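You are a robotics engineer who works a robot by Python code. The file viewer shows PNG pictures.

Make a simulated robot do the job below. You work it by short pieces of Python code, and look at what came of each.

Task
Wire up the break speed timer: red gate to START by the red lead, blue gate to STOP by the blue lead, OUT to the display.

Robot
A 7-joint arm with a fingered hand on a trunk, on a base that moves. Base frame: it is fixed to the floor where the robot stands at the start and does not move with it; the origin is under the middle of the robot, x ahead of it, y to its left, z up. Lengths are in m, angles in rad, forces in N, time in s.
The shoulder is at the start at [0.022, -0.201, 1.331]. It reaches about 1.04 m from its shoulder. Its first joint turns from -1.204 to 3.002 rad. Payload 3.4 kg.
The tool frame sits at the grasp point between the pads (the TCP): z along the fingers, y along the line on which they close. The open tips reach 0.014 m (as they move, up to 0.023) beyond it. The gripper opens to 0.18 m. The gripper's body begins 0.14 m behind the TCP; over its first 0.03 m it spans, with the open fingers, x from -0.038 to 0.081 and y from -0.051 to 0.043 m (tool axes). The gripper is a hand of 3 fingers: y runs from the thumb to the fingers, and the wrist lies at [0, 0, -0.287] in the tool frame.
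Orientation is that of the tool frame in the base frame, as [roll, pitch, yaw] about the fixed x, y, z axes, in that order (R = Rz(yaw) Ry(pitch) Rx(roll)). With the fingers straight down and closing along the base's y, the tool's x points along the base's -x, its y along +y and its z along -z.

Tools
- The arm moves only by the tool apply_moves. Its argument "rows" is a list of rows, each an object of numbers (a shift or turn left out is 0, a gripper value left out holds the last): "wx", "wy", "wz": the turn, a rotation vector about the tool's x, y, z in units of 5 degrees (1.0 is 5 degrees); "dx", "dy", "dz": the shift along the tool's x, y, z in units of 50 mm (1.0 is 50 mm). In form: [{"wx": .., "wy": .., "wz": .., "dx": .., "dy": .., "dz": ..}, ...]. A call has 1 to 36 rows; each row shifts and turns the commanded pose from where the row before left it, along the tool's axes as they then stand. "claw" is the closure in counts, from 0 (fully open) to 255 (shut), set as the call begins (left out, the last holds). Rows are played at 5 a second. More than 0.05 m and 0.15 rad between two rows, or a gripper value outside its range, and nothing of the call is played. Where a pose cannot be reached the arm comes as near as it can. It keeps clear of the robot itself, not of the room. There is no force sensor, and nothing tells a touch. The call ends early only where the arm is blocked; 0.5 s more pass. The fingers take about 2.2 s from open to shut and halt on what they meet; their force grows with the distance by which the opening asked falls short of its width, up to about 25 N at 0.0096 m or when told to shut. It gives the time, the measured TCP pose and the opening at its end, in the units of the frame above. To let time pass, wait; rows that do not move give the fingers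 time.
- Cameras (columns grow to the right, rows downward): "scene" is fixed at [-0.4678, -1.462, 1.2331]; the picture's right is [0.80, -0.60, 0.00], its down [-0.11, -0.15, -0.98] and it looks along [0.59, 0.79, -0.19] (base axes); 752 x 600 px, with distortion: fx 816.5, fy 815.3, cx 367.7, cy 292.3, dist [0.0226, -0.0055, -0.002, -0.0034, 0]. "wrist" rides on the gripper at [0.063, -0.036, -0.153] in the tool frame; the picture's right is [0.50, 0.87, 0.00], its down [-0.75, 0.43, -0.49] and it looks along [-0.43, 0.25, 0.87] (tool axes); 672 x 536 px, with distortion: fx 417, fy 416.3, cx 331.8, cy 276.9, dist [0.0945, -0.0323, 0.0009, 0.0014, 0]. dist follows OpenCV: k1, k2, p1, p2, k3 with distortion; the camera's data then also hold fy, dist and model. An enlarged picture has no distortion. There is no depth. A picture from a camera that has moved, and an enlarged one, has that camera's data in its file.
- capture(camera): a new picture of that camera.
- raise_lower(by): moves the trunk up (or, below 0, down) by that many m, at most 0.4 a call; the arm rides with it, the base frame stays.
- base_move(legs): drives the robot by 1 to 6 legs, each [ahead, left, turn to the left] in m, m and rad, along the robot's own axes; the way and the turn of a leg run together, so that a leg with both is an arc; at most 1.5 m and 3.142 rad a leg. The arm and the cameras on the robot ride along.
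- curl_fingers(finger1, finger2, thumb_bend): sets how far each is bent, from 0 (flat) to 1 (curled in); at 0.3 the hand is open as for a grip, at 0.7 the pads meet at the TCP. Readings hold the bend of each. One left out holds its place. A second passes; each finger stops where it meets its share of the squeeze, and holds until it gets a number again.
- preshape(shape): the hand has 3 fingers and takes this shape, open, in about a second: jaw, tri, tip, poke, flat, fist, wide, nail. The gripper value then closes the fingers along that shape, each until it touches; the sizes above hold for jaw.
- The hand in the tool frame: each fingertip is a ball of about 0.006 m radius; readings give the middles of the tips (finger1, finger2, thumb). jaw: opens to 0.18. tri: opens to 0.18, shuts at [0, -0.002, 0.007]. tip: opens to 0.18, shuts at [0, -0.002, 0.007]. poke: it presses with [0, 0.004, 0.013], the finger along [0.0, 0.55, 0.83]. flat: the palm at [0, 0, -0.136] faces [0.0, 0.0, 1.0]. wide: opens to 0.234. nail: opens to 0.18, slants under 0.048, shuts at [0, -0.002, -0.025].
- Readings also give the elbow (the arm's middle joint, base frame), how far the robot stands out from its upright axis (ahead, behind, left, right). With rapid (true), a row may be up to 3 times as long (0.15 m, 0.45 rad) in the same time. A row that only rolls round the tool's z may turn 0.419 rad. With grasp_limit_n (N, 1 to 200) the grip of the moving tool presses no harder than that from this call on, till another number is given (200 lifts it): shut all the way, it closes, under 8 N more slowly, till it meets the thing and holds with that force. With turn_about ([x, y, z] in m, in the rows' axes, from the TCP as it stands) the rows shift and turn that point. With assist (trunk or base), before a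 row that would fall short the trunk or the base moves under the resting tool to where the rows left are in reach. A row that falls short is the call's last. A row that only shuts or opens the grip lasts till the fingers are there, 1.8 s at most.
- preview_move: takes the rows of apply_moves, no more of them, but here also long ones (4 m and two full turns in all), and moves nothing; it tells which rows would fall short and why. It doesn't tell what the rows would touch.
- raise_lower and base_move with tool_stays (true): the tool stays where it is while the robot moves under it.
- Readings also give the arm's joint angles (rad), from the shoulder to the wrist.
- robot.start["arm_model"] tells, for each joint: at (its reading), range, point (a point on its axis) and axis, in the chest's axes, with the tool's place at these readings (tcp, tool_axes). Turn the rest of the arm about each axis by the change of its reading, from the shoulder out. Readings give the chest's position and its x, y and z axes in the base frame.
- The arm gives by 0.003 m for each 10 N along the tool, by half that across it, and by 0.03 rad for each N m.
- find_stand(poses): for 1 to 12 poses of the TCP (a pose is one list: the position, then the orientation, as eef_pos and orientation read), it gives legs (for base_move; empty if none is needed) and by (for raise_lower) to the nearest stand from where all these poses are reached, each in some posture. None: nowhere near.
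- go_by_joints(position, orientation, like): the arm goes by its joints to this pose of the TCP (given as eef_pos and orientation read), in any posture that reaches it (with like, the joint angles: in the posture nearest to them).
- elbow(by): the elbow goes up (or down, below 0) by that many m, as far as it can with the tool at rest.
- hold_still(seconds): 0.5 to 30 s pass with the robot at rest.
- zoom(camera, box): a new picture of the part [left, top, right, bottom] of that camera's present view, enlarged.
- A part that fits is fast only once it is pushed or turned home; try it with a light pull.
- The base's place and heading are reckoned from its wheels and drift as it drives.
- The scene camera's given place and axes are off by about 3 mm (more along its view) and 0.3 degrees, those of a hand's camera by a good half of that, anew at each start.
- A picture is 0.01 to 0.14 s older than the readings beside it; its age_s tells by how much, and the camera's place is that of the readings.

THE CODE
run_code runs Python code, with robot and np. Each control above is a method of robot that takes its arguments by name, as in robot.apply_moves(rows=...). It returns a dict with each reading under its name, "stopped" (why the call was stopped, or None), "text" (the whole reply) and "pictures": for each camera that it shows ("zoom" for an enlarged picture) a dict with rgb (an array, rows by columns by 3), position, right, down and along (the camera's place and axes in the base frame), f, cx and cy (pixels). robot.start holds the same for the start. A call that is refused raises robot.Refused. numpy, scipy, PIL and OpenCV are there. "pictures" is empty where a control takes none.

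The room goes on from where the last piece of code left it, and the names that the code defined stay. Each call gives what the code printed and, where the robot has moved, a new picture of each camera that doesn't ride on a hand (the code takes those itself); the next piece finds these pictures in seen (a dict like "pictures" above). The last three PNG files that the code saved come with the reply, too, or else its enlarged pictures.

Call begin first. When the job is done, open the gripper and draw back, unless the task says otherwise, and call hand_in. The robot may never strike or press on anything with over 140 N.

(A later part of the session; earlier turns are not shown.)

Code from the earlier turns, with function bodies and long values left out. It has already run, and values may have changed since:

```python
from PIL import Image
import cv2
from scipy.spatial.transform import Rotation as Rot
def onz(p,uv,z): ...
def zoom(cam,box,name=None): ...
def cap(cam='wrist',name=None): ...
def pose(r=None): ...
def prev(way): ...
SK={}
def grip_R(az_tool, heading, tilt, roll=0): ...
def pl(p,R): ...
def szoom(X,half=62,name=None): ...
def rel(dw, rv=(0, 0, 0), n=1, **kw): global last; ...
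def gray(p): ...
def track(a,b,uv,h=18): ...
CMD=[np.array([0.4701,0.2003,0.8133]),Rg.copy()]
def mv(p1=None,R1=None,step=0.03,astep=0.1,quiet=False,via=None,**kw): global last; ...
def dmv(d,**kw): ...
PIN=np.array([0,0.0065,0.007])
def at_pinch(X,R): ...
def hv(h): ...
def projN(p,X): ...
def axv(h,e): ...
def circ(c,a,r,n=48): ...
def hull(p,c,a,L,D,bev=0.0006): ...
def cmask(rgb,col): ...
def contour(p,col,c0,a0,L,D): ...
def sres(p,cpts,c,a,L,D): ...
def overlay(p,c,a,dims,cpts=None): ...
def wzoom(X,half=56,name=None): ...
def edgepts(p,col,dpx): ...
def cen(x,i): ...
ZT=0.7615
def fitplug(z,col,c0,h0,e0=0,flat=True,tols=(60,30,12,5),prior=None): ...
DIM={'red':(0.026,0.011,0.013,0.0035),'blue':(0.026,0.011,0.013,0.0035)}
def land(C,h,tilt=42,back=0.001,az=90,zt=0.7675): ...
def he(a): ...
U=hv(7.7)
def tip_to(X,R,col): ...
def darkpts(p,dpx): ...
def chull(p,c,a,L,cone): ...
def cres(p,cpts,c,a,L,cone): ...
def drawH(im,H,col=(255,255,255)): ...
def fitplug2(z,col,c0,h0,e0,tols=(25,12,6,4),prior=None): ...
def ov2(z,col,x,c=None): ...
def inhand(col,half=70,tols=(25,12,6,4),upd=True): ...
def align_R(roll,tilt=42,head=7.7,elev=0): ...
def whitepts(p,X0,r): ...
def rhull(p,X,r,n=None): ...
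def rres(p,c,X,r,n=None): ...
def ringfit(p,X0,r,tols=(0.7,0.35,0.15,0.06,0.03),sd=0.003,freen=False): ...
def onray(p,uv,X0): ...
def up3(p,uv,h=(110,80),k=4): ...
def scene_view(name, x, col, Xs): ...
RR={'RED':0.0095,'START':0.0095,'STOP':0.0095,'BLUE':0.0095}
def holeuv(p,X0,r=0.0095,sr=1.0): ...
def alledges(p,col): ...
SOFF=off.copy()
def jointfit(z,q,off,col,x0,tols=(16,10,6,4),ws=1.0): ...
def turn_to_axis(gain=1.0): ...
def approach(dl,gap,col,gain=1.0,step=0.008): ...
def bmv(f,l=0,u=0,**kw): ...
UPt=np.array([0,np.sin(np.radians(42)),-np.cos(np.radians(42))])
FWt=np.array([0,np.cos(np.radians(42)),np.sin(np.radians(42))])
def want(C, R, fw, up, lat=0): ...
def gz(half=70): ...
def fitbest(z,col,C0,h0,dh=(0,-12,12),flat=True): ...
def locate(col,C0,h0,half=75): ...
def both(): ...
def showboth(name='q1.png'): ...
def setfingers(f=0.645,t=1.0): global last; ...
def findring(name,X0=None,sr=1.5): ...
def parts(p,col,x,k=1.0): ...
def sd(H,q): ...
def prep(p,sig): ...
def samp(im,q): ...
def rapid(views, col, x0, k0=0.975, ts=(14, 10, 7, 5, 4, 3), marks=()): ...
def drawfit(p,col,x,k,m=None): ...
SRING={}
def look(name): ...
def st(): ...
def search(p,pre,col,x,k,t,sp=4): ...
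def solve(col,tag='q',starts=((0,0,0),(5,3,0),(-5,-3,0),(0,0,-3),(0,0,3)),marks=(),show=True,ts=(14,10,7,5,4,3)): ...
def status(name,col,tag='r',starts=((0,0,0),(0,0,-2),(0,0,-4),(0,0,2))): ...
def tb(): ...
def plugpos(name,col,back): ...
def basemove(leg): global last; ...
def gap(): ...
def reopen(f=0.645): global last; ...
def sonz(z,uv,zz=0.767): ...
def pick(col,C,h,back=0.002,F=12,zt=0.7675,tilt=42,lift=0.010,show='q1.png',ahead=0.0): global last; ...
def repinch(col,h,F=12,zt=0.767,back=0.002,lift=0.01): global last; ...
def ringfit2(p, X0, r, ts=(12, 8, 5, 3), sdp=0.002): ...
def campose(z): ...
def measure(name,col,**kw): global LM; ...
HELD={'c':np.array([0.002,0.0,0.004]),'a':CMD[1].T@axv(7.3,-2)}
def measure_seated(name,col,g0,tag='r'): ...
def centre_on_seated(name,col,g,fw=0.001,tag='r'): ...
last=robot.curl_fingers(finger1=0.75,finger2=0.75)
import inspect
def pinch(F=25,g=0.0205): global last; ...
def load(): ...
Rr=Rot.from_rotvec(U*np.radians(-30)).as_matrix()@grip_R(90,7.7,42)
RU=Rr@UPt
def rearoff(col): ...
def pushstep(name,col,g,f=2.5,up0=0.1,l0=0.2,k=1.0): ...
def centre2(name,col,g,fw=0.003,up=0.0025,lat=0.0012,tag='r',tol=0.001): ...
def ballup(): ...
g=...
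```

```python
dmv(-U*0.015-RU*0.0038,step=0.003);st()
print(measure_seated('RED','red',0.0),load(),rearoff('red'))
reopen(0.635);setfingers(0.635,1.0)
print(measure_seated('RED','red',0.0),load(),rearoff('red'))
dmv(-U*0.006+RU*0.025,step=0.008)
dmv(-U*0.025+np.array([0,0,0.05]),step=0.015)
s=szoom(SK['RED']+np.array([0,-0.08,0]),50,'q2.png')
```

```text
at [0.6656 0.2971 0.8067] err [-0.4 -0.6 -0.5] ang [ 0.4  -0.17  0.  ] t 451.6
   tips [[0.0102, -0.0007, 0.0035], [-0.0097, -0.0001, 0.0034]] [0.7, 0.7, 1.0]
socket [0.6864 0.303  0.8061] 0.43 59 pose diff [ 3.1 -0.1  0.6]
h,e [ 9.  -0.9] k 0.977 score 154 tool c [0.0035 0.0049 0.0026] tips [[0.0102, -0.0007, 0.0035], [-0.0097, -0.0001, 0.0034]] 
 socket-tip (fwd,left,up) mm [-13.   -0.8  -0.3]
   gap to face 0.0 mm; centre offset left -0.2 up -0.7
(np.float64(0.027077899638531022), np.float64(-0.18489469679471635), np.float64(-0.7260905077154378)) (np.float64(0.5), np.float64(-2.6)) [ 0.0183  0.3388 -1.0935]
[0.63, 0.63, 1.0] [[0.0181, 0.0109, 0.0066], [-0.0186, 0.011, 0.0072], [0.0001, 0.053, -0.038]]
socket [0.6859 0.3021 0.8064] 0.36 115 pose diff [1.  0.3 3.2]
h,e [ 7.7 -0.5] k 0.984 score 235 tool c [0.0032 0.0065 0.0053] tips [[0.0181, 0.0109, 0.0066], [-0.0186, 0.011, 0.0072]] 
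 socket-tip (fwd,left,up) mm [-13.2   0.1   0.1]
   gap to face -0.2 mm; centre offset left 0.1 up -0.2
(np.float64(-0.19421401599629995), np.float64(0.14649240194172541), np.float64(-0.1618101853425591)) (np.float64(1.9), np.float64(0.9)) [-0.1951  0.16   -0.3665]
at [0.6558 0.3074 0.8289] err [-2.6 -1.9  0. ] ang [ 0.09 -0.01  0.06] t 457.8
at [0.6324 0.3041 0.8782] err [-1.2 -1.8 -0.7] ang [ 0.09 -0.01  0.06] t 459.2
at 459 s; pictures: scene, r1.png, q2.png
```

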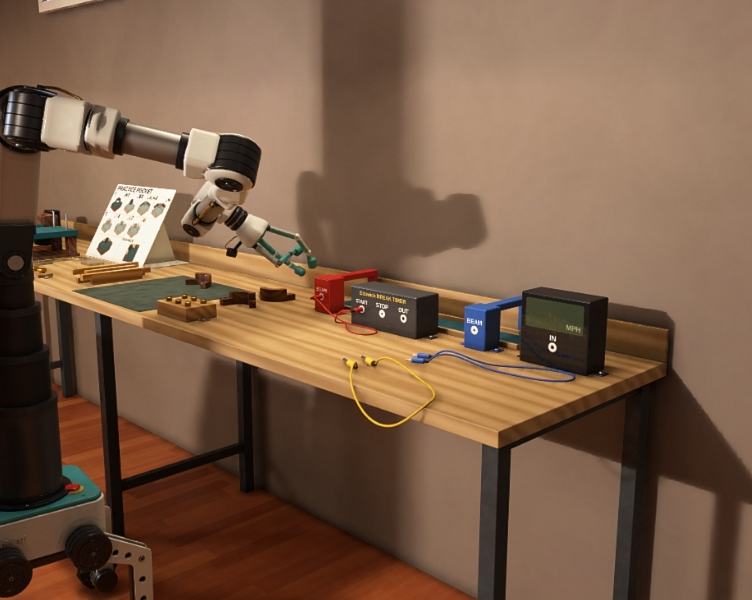

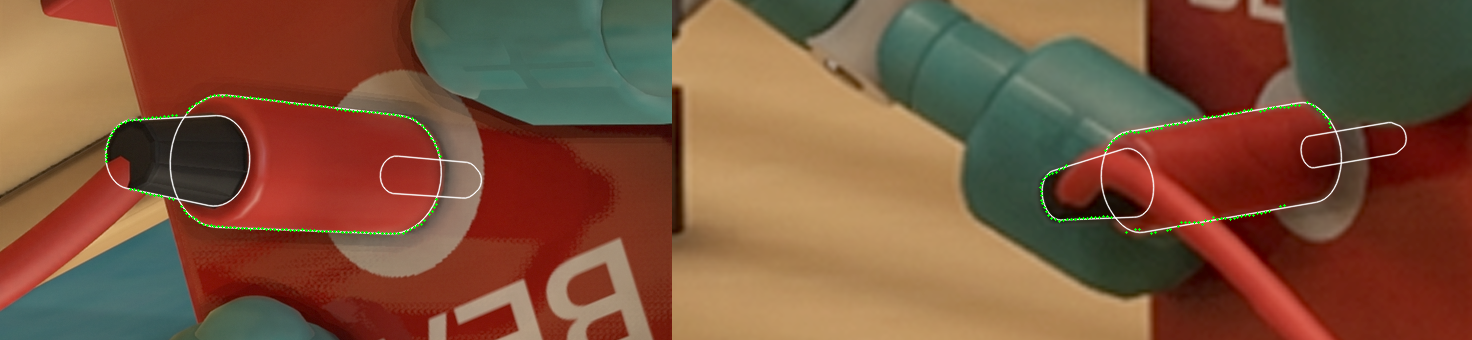

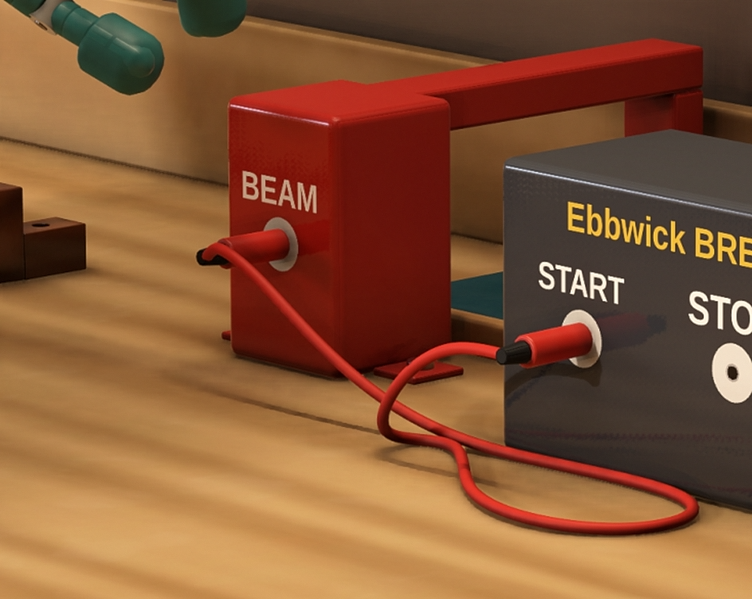

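```python
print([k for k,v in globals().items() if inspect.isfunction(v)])
import json
print(json.dumps(robot.start['arm_model'])[:2500])
print({k:last[k] for k in last if k not in('text','pictures')})
def rpy(R): return Rot.from_matrix(R).as_euler('xyz').tolist()
Rp=grip_R(90,120,42)
poses=[list(at_pinch([0.617,-0.191,0.768],Rp))+rpy(Rp),list(at_pinch(SK['BLUE']-U*0.02,Rr))+rpy(Rr),list(at_pinch(SK['STOP']-U*0.02,Rr))+rpy(Rr)]
print(robot.find_stand(poses=poses)['text'])
print(robot.find_stand(poses=poses[:1])['text'])
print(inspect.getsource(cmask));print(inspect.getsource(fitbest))
```

```text
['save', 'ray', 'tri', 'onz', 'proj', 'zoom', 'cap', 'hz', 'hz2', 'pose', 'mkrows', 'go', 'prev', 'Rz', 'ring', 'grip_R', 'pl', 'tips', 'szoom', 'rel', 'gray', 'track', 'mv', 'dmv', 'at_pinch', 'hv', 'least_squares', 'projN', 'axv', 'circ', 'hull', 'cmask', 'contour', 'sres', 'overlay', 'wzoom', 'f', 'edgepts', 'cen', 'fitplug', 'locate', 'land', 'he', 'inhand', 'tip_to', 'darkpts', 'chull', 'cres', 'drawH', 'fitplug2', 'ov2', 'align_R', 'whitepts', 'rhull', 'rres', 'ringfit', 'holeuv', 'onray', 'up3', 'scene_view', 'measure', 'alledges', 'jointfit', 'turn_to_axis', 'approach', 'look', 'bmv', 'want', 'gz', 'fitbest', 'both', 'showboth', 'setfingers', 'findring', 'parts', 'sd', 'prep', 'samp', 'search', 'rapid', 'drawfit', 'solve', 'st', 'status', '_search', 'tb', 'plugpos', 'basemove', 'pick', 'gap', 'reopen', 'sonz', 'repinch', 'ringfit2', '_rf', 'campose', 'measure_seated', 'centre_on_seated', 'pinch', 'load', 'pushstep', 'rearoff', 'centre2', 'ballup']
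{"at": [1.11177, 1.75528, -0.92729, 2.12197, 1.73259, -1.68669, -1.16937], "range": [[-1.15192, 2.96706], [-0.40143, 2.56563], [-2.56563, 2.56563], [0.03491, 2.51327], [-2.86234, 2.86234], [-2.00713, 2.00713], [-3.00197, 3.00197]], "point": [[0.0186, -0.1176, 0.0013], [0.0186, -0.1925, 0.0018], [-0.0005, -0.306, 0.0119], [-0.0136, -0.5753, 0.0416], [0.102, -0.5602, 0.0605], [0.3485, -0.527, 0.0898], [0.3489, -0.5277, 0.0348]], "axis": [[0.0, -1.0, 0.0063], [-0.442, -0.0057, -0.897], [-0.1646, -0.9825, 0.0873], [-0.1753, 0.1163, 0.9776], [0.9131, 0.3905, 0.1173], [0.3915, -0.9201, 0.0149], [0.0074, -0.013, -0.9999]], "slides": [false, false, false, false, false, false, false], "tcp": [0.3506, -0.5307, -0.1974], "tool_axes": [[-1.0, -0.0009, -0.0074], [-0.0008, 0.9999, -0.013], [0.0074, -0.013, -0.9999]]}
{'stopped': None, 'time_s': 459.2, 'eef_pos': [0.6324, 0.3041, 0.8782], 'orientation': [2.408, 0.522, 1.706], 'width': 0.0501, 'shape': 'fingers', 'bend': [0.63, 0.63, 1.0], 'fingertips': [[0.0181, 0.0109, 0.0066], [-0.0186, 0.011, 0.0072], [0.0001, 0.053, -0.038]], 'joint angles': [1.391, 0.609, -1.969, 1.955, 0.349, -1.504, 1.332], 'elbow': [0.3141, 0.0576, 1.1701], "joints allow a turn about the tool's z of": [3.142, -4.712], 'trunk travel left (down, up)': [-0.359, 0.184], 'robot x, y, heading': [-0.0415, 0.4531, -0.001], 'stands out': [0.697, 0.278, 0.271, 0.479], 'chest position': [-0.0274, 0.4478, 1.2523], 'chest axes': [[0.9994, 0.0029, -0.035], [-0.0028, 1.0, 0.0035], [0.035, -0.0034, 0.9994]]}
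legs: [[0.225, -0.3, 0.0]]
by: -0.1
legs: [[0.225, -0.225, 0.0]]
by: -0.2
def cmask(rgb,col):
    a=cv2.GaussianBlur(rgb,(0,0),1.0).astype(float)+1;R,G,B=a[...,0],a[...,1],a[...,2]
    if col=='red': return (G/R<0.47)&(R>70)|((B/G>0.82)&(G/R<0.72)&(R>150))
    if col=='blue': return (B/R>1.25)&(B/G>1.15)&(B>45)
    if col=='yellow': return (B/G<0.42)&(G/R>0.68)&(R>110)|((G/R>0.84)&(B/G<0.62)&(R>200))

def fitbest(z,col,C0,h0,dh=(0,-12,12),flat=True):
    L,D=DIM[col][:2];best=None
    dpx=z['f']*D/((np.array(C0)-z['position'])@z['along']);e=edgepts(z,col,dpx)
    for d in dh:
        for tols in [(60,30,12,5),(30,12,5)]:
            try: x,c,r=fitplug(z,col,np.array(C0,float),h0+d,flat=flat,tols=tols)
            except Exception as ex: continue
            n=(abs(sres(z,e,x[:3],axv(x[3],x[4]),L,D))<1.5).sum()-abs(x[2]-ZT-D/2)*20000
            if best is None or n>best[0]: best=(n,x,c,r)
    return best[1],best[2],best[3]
at 459 s; pictures: scene
```

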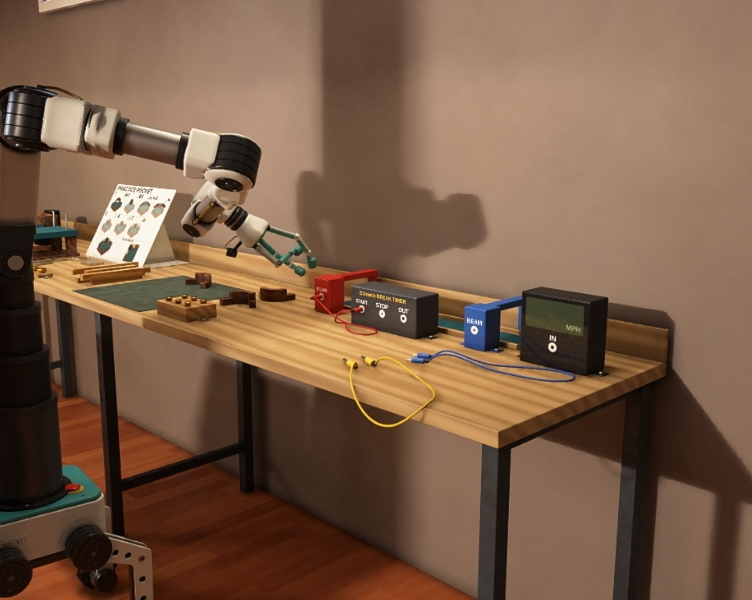

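```python
for n in ['STOP','OUT','BLUE','IN']: SK[n]=SK[n]+np.array([0.006,0.003,0])
RR.setdefault('OUT',0.0105);RR.setdefault('IN',0.0105)
ims=[]
for n in ['STOP','OUT','BLUE','IN']:
    s=szoom(SK[n]+SOFF);uv=holeuv(s,SK[n]+SOFF,RR[n],1.2);SRING[n]=onray(s,uv,SK[n]+SOFF)
    print(n,SRING[n],np.round((SRING[n]-SK[n])*1000,1))
    im=s['rgb'].copy();cv2.drawMarker(im,(int(uv[0]),int(uv[1])),(0,255,0),cv2.MARKER_CROSS,9,1)
    ims.append(cv2.resize(im[int(uv[1])-60:int(uv[1])+60,int(uv[0])-60:int(uv[0])+60],(360,360),interpolation=cv2.INTER_CUBIC))
Image.fromarray(np.hstack(ims)).save('q1.png')
R1=grip_R(90,45,42)
prev([([0.56,0.25,0.97],R1)])
mv([0.56,0.25,0.97],R1,step=0.03)
last=robot.base_move(legs=[[0.0,-0.5,0.0],[0.10,0,0]]);print(last['stopped'],last['robot x, y, heading'],last['eef_pos'],last['joint angles'],last['elbow'],last['stands out'])
CMD[:]=list(pose())
```

```text
STOP [0.6997 0.042  0.8118] [ 7.7 -4.   6.1]
OUT [ 0.7085 -0.0278  0.8114] [ 7.3 -3.8  5.4]
BLUE [ 0.7635 -0.2064  0.8101] [ 7.6 -4.   5.5]
IN [ 0.7898 -0.4048  0.8092] [ 7.4 -4.1  4.5]
every row is in reach
fingertips at the last pose, as now bent (base frame): [[0.556, 0.273, 0.972], [0.582, 0.246, 0.972], [0.57, 0.261, 1.034]]
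at [0.5594 0.2482 0.9685] err [-0.6 -1.8 -1.5] ang [ 0.18 -0.02  0.05] t 461.7
None [0.0612, -0.0473, 0.006] [0.6606, -0.2457, 0.9697] [1.71, 1.253, -1.946, 2.189, 1.246, -0.614, 0.276] [0.2437, -0.6017, 1.2614] [0.639, 0.279, 0.261, 0.64]
at 466 s; pictures: scene, q1.png
```

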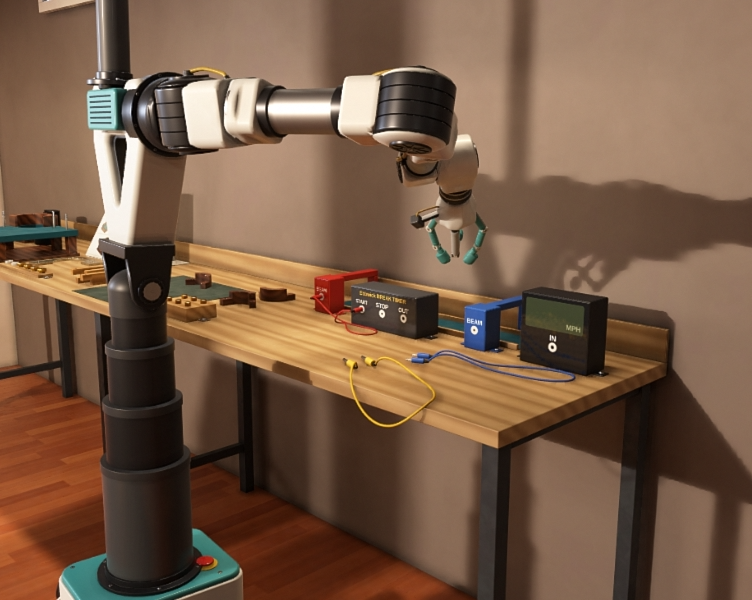

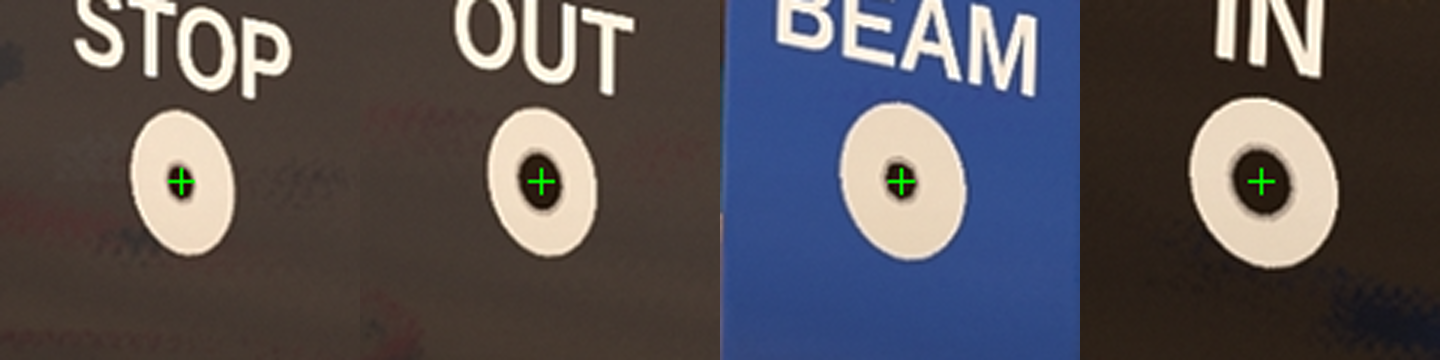

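```python
RR['OUT']=RR['IN']=0.0095
Rp=grip_R(90,120,42)
Cb=np.array([0.605,-0.198,0.767])
prev([(at_pinch(Cb+[0,0,0.16],Rp),Rp),(at_pinch(Cb+[0,0,0.07],Rp),Rp),(at_pinch(Cb,Rp),Rp)])
mv(at_pinch(Cb+[0,0,0.16],Rp),Rp,step=0.03)
print(last['joint angles'],last['elbow'])
mv(at_pinch(Cb+[0,0,0.07],Rp),Rp,step=0.02)
print(last['joint angles'],last['elbow'])
p=cap();Image.fromarray(p['rgb']).save('q1.png')
z=wzoom(Cb,110,'q2.png')
s=szoom(Cb+np.array([0.02,-0.08,0]),90,'q3.png')
```

```text
every row is in reach
fingertips at the last pose, as now bent (base frame): [[0.587, -0.205, 0.769], [0.62, -0.186, 0.769], [0.603, -0.195, 0.831]]
at [ 0.6099 -0.2053  0.9275] err [ 0.1  0.9 -0.4] ang [ 0.19 -0.15  0.17] t 469.8
[1.566, 0.836, -1.67, 1.468, 2.295, -1.393, -1.576] [0.3746, -0.5104, 1.2359]
at [ 0.6109 -0.2061  0.8365] err [ 1.1  0.1 -1.4] ang [ 0.24 -0.13 -0.  ] t 471.2
[1.429, 0.775, -1.702, 1.361, 2.257, -1.307, -1.693] [0.3856, -0.4881, 1.196]
at 471 s; pictures: scene, q1.png, q2.png, q3.png
```

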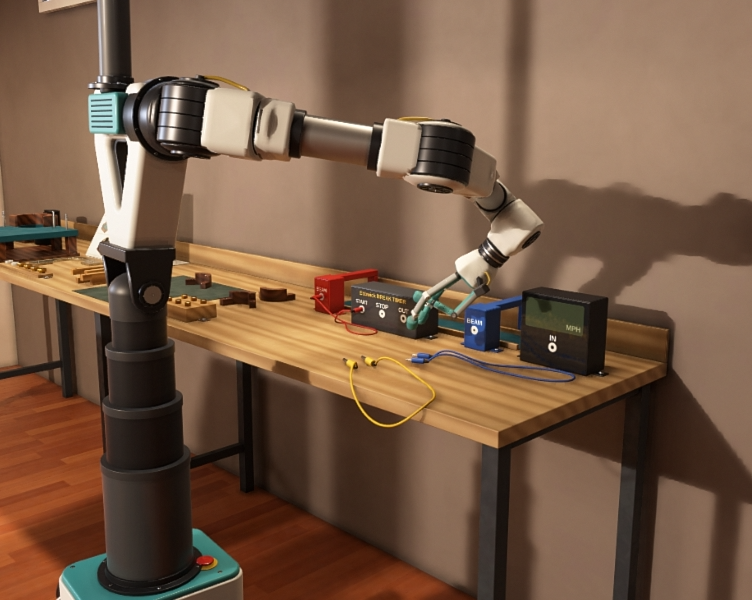

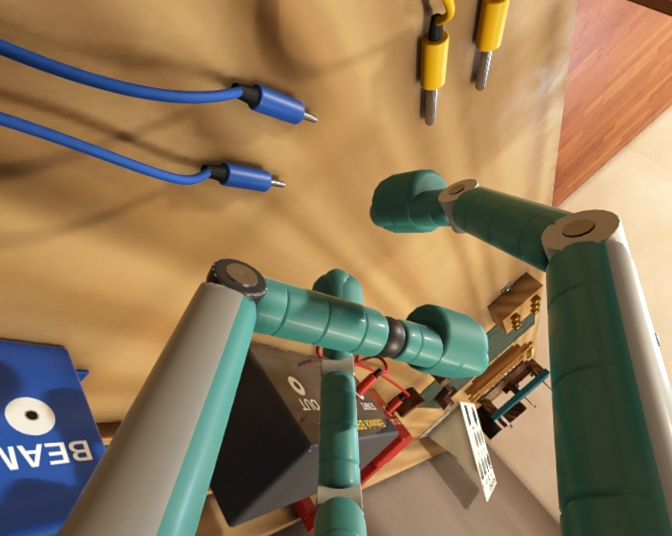

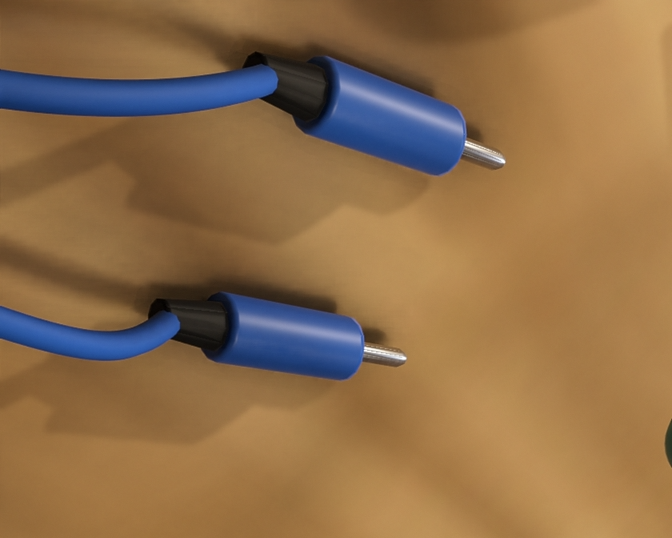

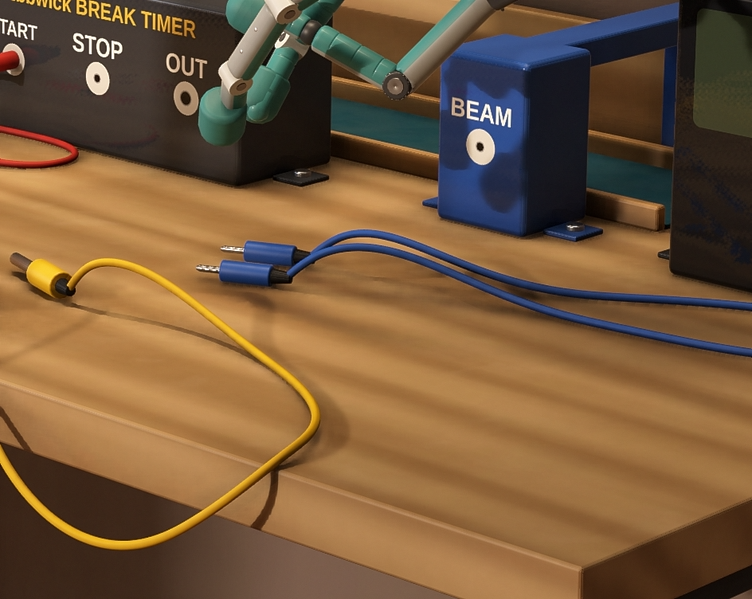

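```python
p=cap()
ims=[]
BP={}
for n,uv in [('b1',(281,106)),('b2',(246,177))]:
    C0=onz(p,uv,ZT+0.0055);x,r,z,c=locate('blue',C0,120,60);BP[n]=x;print(n,C0,x,r)
    ims.append(overlay(z,x[:3],axv(x[3],x[4]),DIM['blue'],c))
Image.fromarray(np.hstack(ims)).save('q1.png')
print(ZT,onz(p,(433,62),ZT+0.0075),onz(p,(492,22),ZT+0.0075))
z=zoom('wrist',[390,0,550,128],'q2.png')
```

```text
b1 [ 0.5845 -0.212   0.767 ] [  0.5855  -0.2121   0.7655 122.0229  -0.0023] 0.32783736732127977
b2 [ 0.6183 -0.1932  0.767 ] [  0.6186  -0.1907   0.765  122.1651  -0.0024] 0.2956405541877416
0.7615 [ 0.4983 -0.1682  0.769 ] [ 0.456  -0.1605  0.769 ]
at 471 s; pictures: q1.png, q2.png
```

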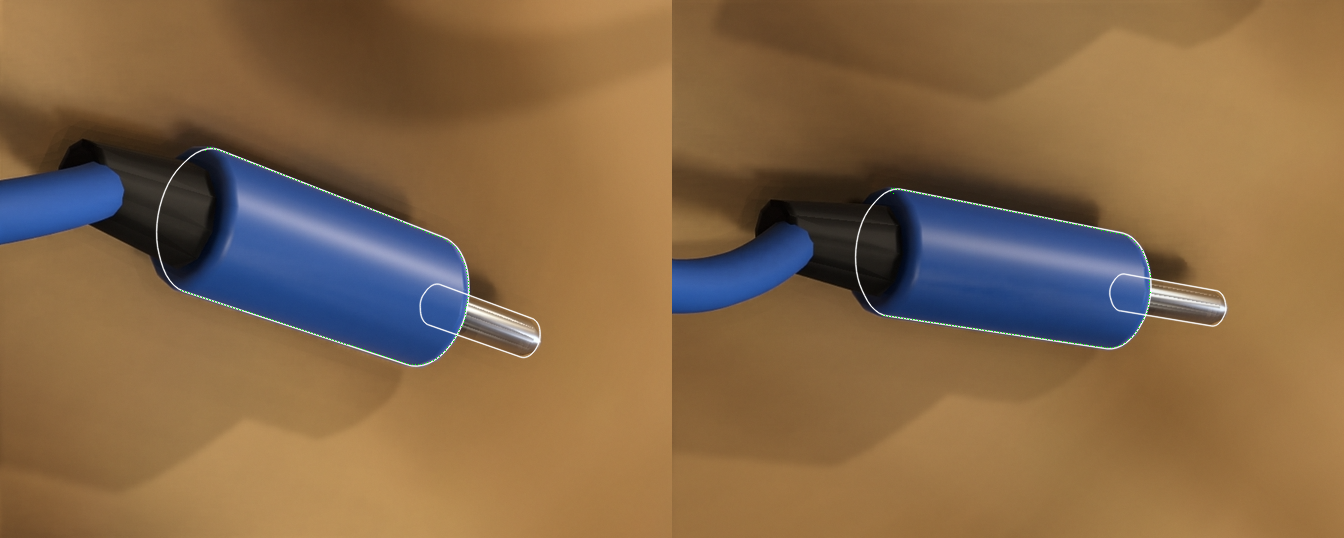

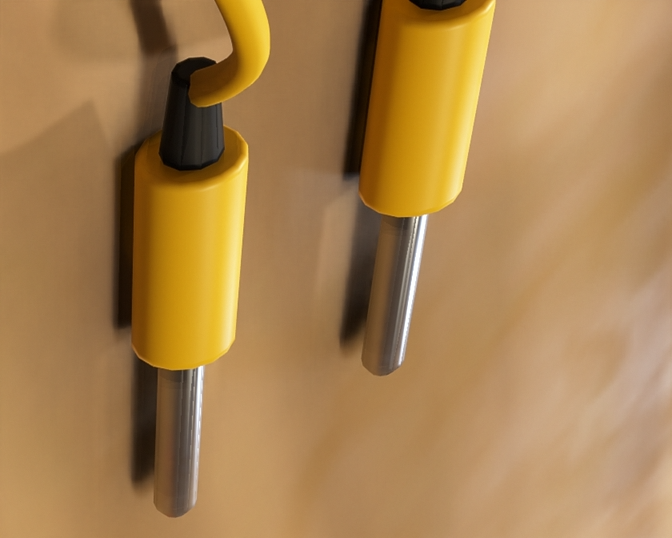

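```python
setfingers(0.645,1.0)
C=BP['b2'][:3].copy();C[2]=0.767;C[:2]=(C[:2]+np.array([0.6183,-0.1932]))/2
ok=pick('blue',C,122.0,back=0.002,F=12,zt=0.767);print(ok,gap(),last['joint angles'])
```

```text
[0.64, 0.64, 1.0] [[0.0158, 0.011, 0.007], [-0.0166, 0.0102, 0.0072], [0.0001, 0.053, -0.038]]
seen [  0.6176  -0.1904   0.7647 122.2541  -0.004 ] 0.36
at [ 0.6247 -0.2016  0.7658] err [-0.  -2.2 -0.3] ang [ 0.52 -0.01 -0.13] t 478.4
[  0.6187  -0.1858   0.7623 122.7697   0.0016] 0.31 lat -3.3 fw 7.0 up -2.8 [0.7679 0.7675]
   tips [[0.0141, 0.0086, 0.0056], [-0.0164, 0.008, 0.0066]] [0.66, 0.65, 1.0]
   tips [[0.0106, 0.0067, 0.0049], [-0.0124, 0.0065, 0.0046]] [0.68, 0.67, 1.0]
   tips [[0.0092, 0.0059, 0.0052], [-0.0099, 0.0064, 0.0044]] [0.69, 0.68, 1.0]
at [ 0.6244 -0.2005  0.7749] err [-0.3 -1.1 -1.2] ang [ 0.46  0.08 -0.36] t 482.9
   tips [[0.0089, 0.0031, 0.0038], [-0.0101, 0.0037, 0.0046]] [0.69, 0.69, 1.0]
True 0.019026297590440448 [1.339, 0.641, -1.71, 1.127, 2.262, -1.328, -1.841]
at 483 s; pictures: scene, q1.png
```

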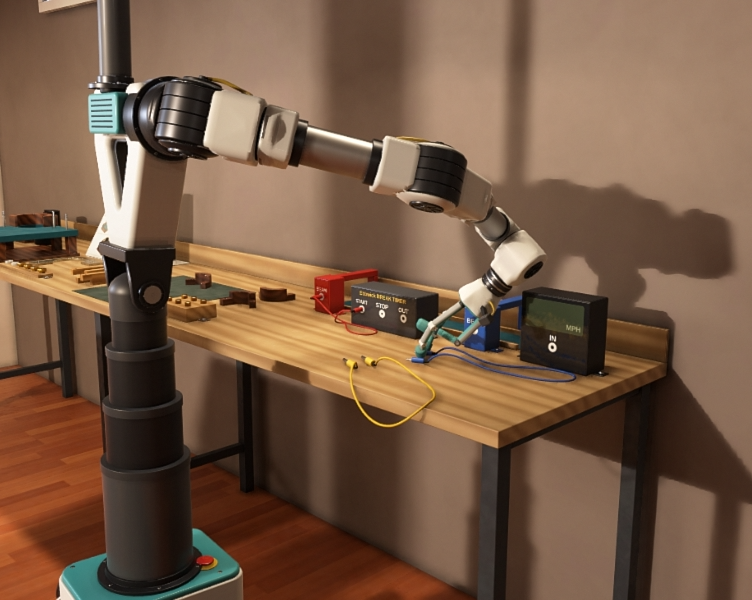

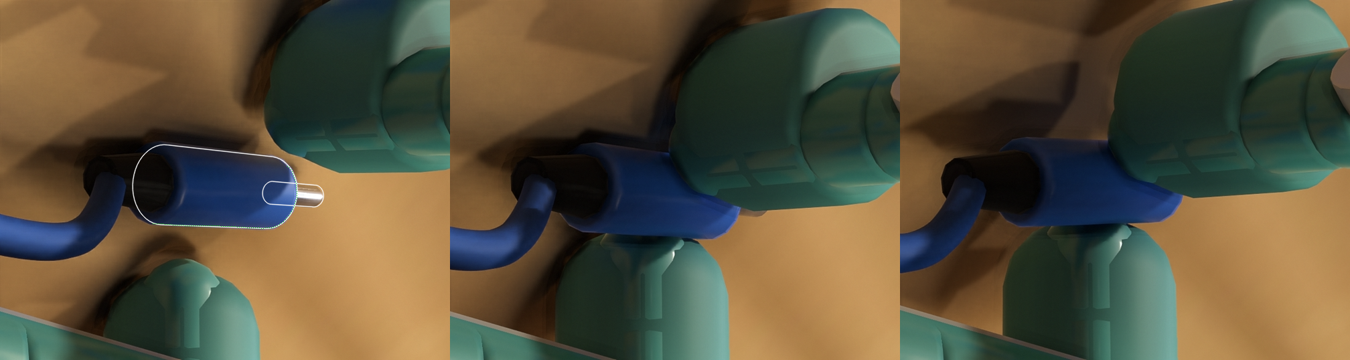

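```python
HELD['c']=np.array([0.0005,0.003,0.006]);HELD['a']=FWt+np.array([0.001,0,0])
Pc=CMD[0]+CMD[1]@HELD['c']
def hold_at(X,R): return np.array(X)-R@HELD['c']
way=[]
for h,ro,X in [(122,0,[0.622,-0.197,0.81]),(80,0,[0.64,-0.20,0.825]),(40,-12,[0.655,-0.205,0.825]),(7.7,-30,SK['BLUE']-U*0.085+[0,0,0.01])]:
    R=grip_R(90,h,42,ro);way.append((hold_at(X,R),R))
prev(way)
ims=[];ss_=[]
for w in way:
    mv(w[0],w[1],step=0.008,astep=0.07);print(gap(),last['joint angles'],last['elbow']);both()
    if gap()<0.016:break
showboth()
```

```text
every row is in reach
fingertips at the last pose, as now bent (base frame): [[0.67, -0.205, 0.813], [0.673, -0.221, 0.822], [0.675, -0.179, 0.873]]
at [ 0.6248 -0.2033  0.8123] err [-0.9 -1.3 -0.2] ang [ 0.46  0.08 -0.11] t 484.5
0.019026297590440448 [1.386, 0.686, -1.689, 1.206, 2.257, -1.354, -1.782] [0.4062, -0.465, 1.1788]
at [ 0.6395 -0.2068  0.8264] err [ 0.1 -0.6 -1.1] ang [0.09 0.33 0.17] t 487.3
0.020220286842673622 [1.478, 1.005, -1.859, 1.749, 2.089, -0.677, -1.026] [0.3228, -0.5517, 1.2123]
at [ 0.6495 -0.2099  0.8273] err [-0.7 -0.9 -0.2] ang [0.13 0.07 0.07] t 490.2
0.020220286842673622 [1.096, 1.105, -1.754, 2.121, 0.251, -0.696, 0.857] [0.2682, -0.5764, 1.1507]
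at [ 0.6661 -0.2154  0.8178] err [ 0.7 -1.5  0.8] ang [ 0.1  -0.06 -0.2 ] t 492.8
0.020220286842673622 [1.009, 0.705, -1.749, 2.021, 0.061, -1.595, 1.237] [0.3525, -0.4697, 1.071]
at 493 s; pictures: scene, q1.png
```

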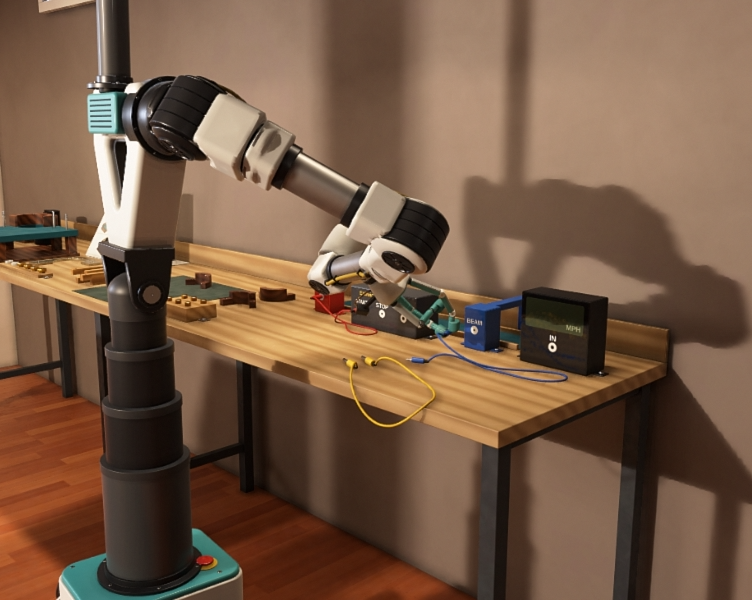

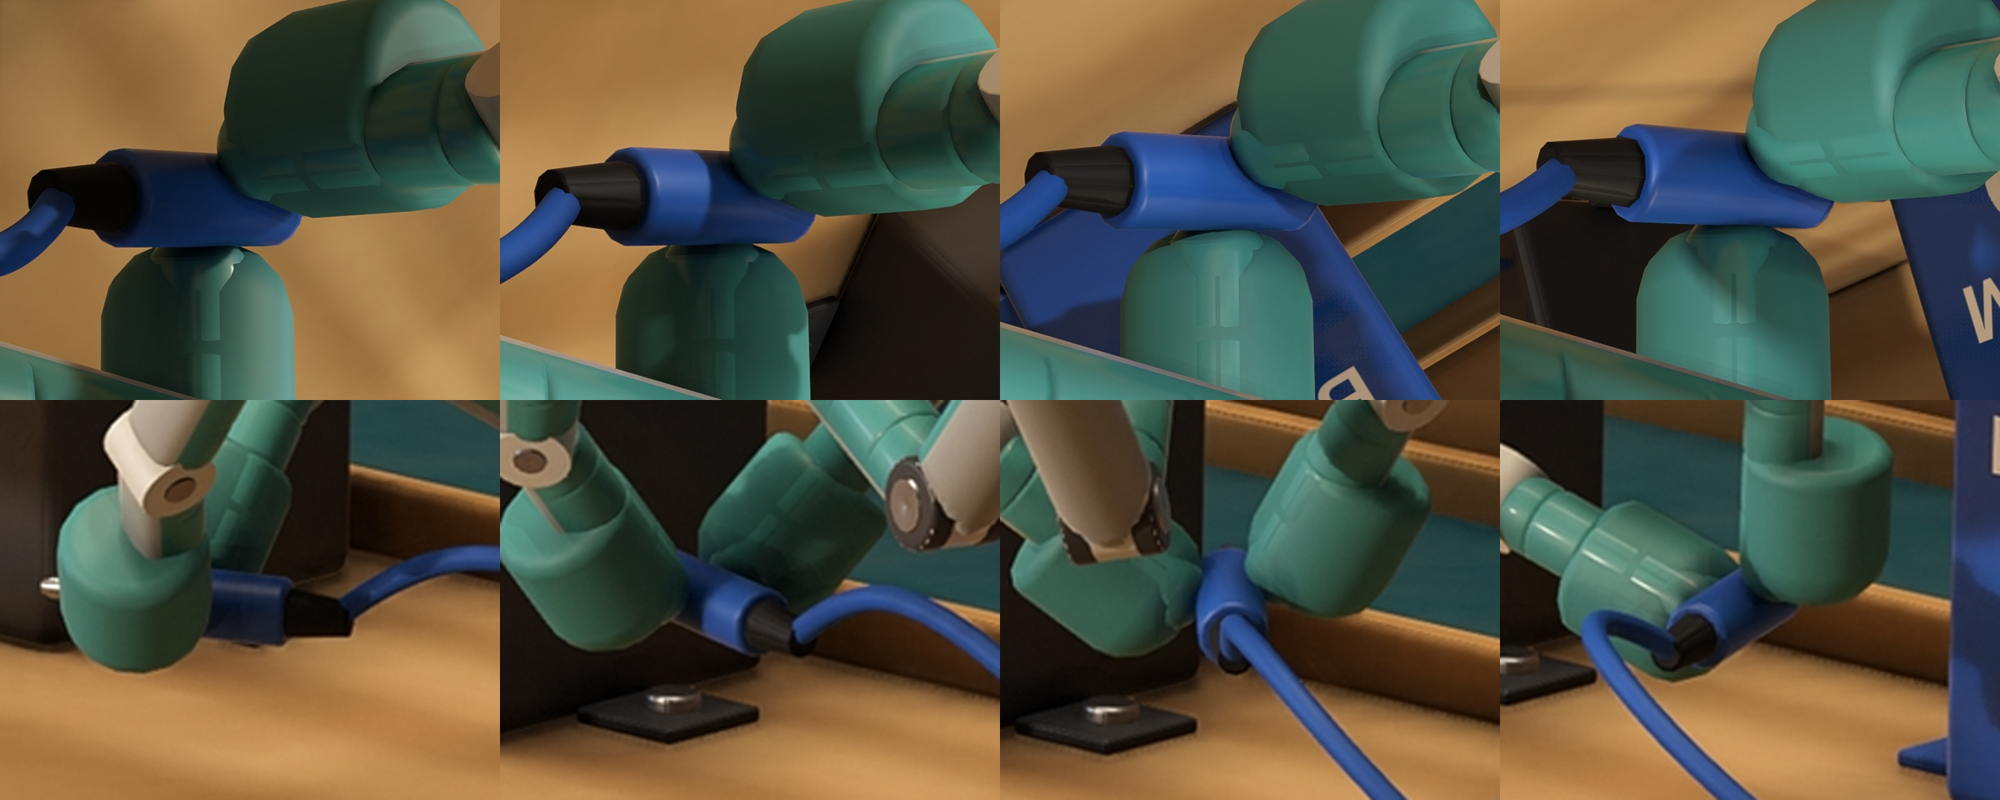

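```python
mv(hold_at(SK['BLUE']-U*0.053,CMD[1]),step=0.008)
X,im=findring('BLUE',sr=0.9)
Image.fromarray(im).save('q2.png')
if np.linalg.norm(X-SK['BLUE'])<0.012: SK['BLUE']=X.copy()
HELD['a']=CMD[1].T@axv(7.7,10)
dl=measure('BLUE','blue',starts=((0,0,0),(0,6,0),(0,-6,0),(6,0,0),(-6,0,0),(0,0,-3),(0,0,3),(5,10,0)))
```

```text
at [ 0.6964 -0.2099  0.8075] err [-0.7 -0.3  0.5] ang [ 0.1  -0.06 -0.2 ] t 494.3
BLUE [ 0.7539 -0.2065  0.8066] moved [-2.  -4.1  1.9] 0.3 368
socket [ 0.7531 -0.2062  0.8068] 0.42 106 pose diff [2.9 0.3 0.8]
h,e [18.8  5.4] k 0.93 score 98 tool c [0.0021 0.0021 0.0049] tips [[0.01, 0.0015, 0.0045], [-0.0101, 0.0037, 0.0046]] 
 socket-tip (fwd,left,up) mm [23.5 -9.5 -1. ]
at 494 s; pictures: scene, q2.png, q1.png
```

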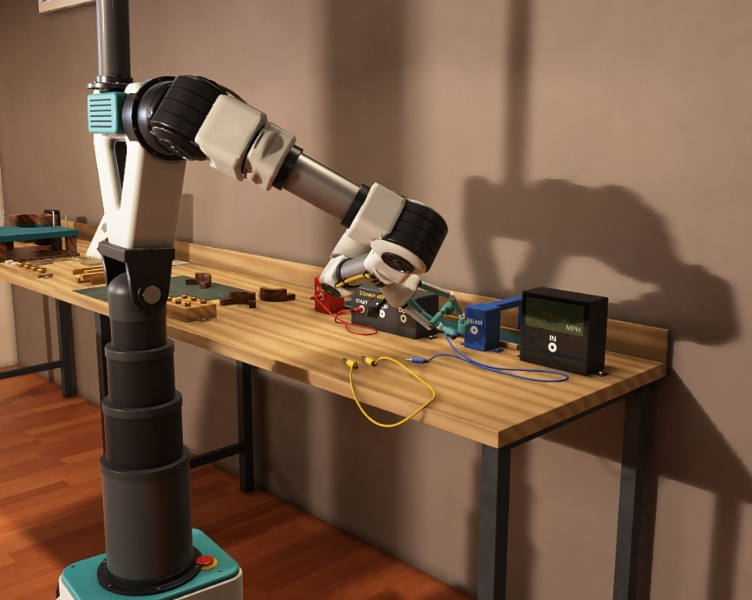

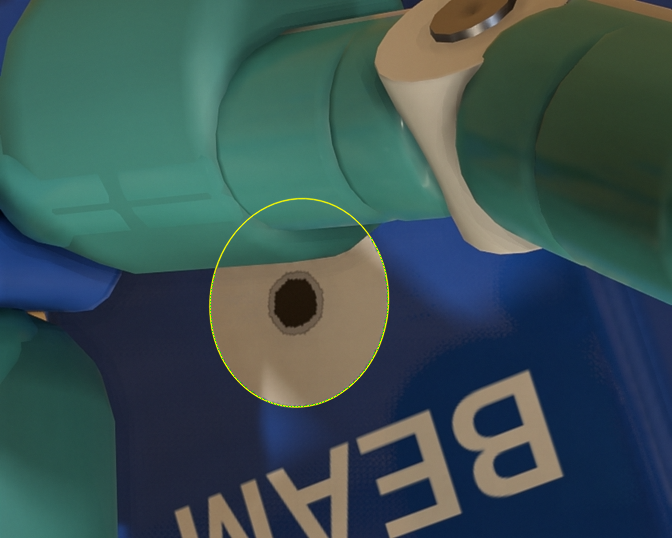

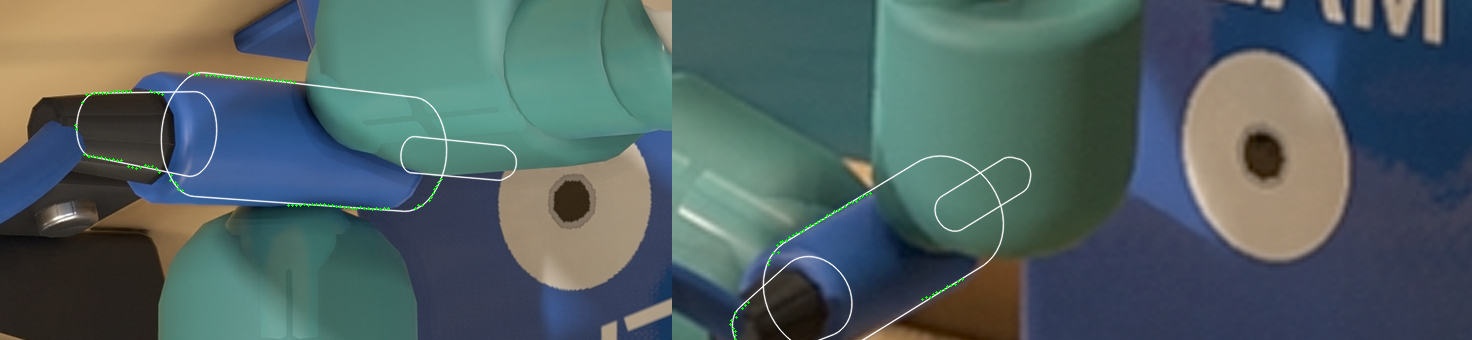

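```python
def solve2(col,c_t,h,e,tag='q',starts=None,ts=(20,14,10,7,5,4,3)):
    p,R=LM['pose'];LM['x0']=np.r_[p+R@np.array(c_t),h,e]
    starts=starts or [(a,b,c) for a in (-4,4) for b in (-4,4) for c in (-2,2)]
    return solve(col,tag=tag,starts=starts,ts=ts)
dl=solve2('blue',[0.002,-0.001,0.005],10,12)
Image.fromarray(drawfit(LM['q'],'blue',np.r_[LM['x'][:3]+LM['off'],LM['x'][3:5]],1,np.zeros((0,2)))).save('q2.png') if False else Image.fromarray(LM['q']['rgb']).save('q2.png')
```

```text
h,e [22.4  4.7] k 0.976 score 155 tool c [ 0.0015 -0.0006  0.0033] tips [[0.01, 0.0015, 0.0045], [-0.0101, 0.0037, 0.0046]] 
 socket-tip (fwd,left,up) mm [ 26.9 -10.2  -0.4]
at 494 s; pictures: q1.png, q2.png
```

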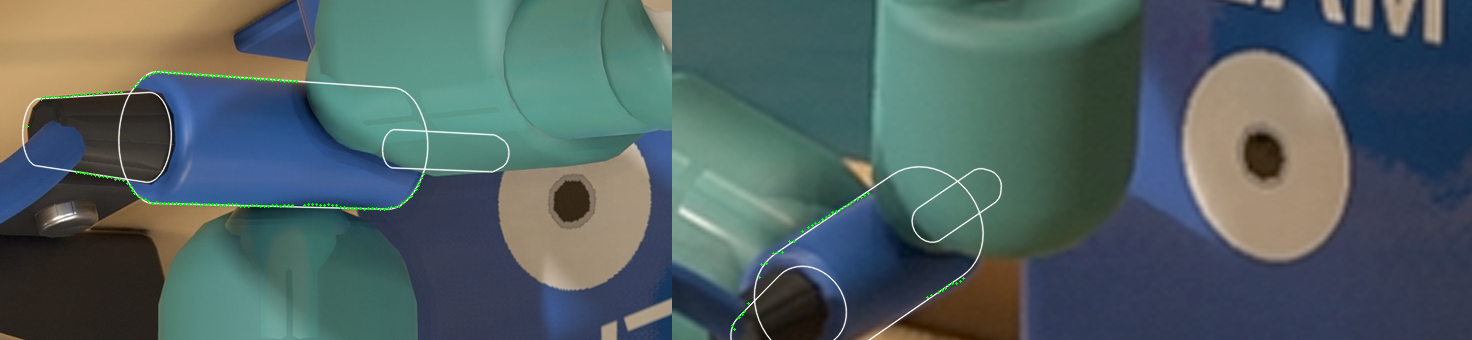

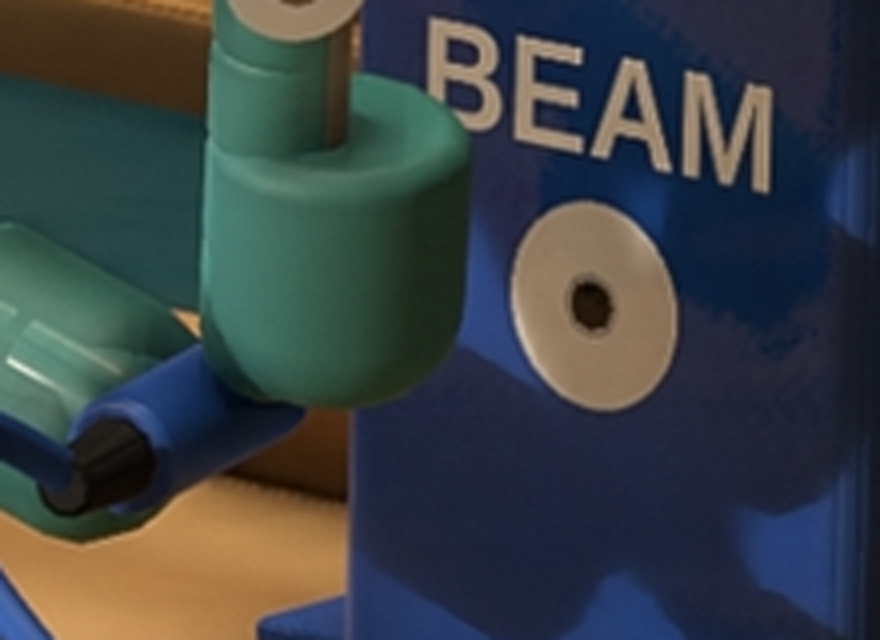

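```python
def showfit(col,tag='q'):
    x=LM['x'];z,q=LM['z'],LM['q']
    E=[(np.zeros((0,2)),np.zeros(0))]*3
    i1=drawfit(z,col,x[:5],x[5],E);i2=drawfit(q,col,np.r_[x[:3]+LM['off'],x[3:5]],1,E)
    Image.fromarray(np.hstack([i1,i2[50:50+i1.shape[0]]])).save(tag+'2.png')
p,R=LM['pose'];LM['x0']=np.r_[p+R@np.array([0.0015,0.0,0.004]),17,8]
dl=solve('blue',marks=[(1,-0.0233,(66,492))],starts=[(a,b,0) for a in (-4,0,4) for b in (-3,0,3)])
showfit('blue')
```

```text
h,e [19.4  3.7] k 0.97 score 176 tool c [ 0.0015 -0.0008  0.003 ] tips [[0.01, 0.0015, 0.0045], [-0.0101, 0.0037, 0.0046]] 
 socket-tip (fwd,left,up) mm [26.9 -9.  -0. ]
at 494 s; pictures: q1.png, q2.png
```

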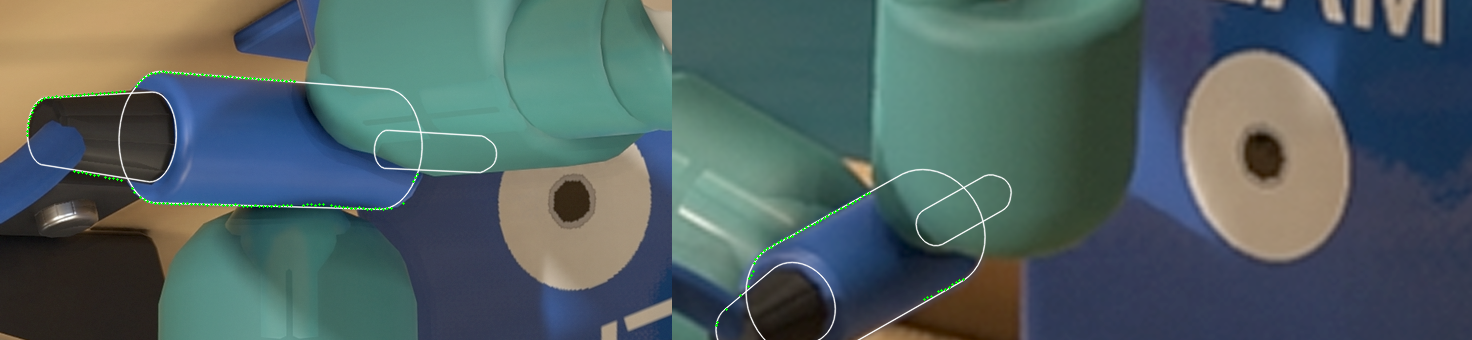

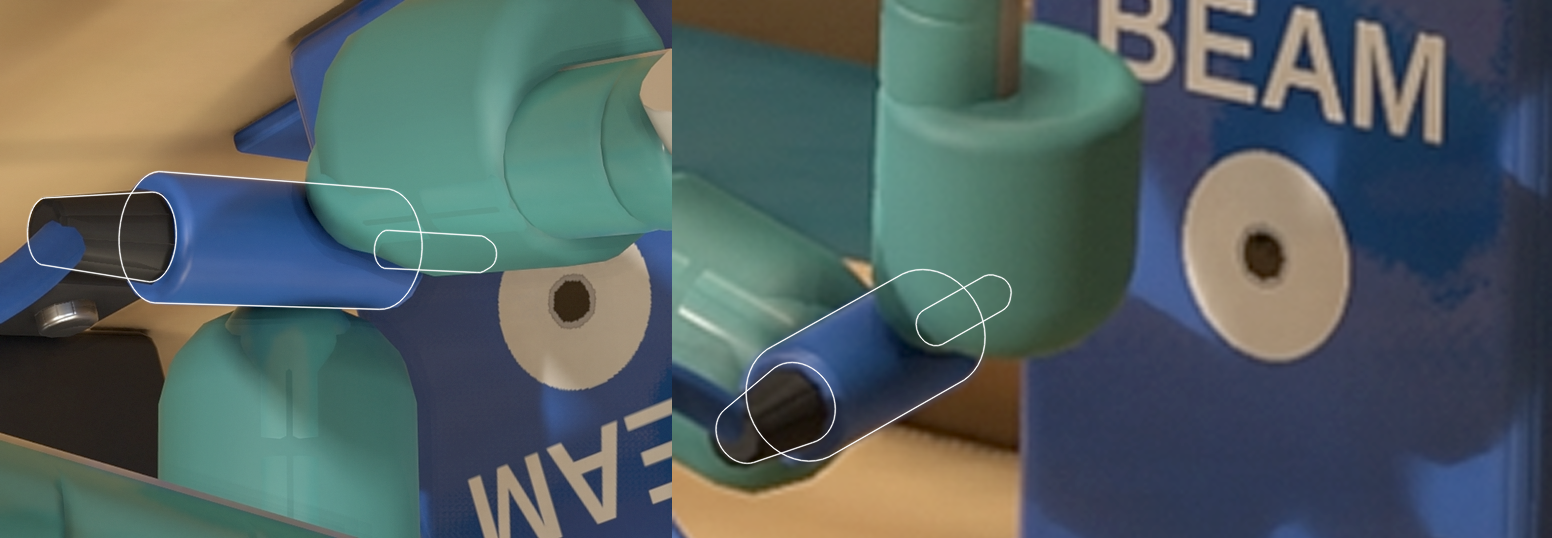

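```python
approach(dl,0.012,'blue');print(last['joint angles'],last['elbow'],gap())
dl=measure('BLUE','blue')
```

```text
at [ 0.7135 -0.2115  0.8085] err [ 1.5 -0.4 -0.3] ang [ 0.23 -0.03 -0.11] t 495.9
[1.037, 0.538, -1.651, 1.785, 0.253, -1.679, 1.25] [0.383, -0.4149, 1.0631] 0.020220286842673622
socket [ 0.7526 -0.2067  0.8064] 0.13 86 pose diff [-0.5 -0.4  0.7]
h,e [8.7 1. ] k 0.98 score 197 tool c [ 0.0012 -0.0006  0.0038] tips [[0.01, 0.0015, 0.0045], [-0.0101, 0.0037, 0.0046]] 
 socket-tip (fwd,left,up) mm [12.3  0.3  0.3]
at 496 s; pictures: scene, q1.png
```

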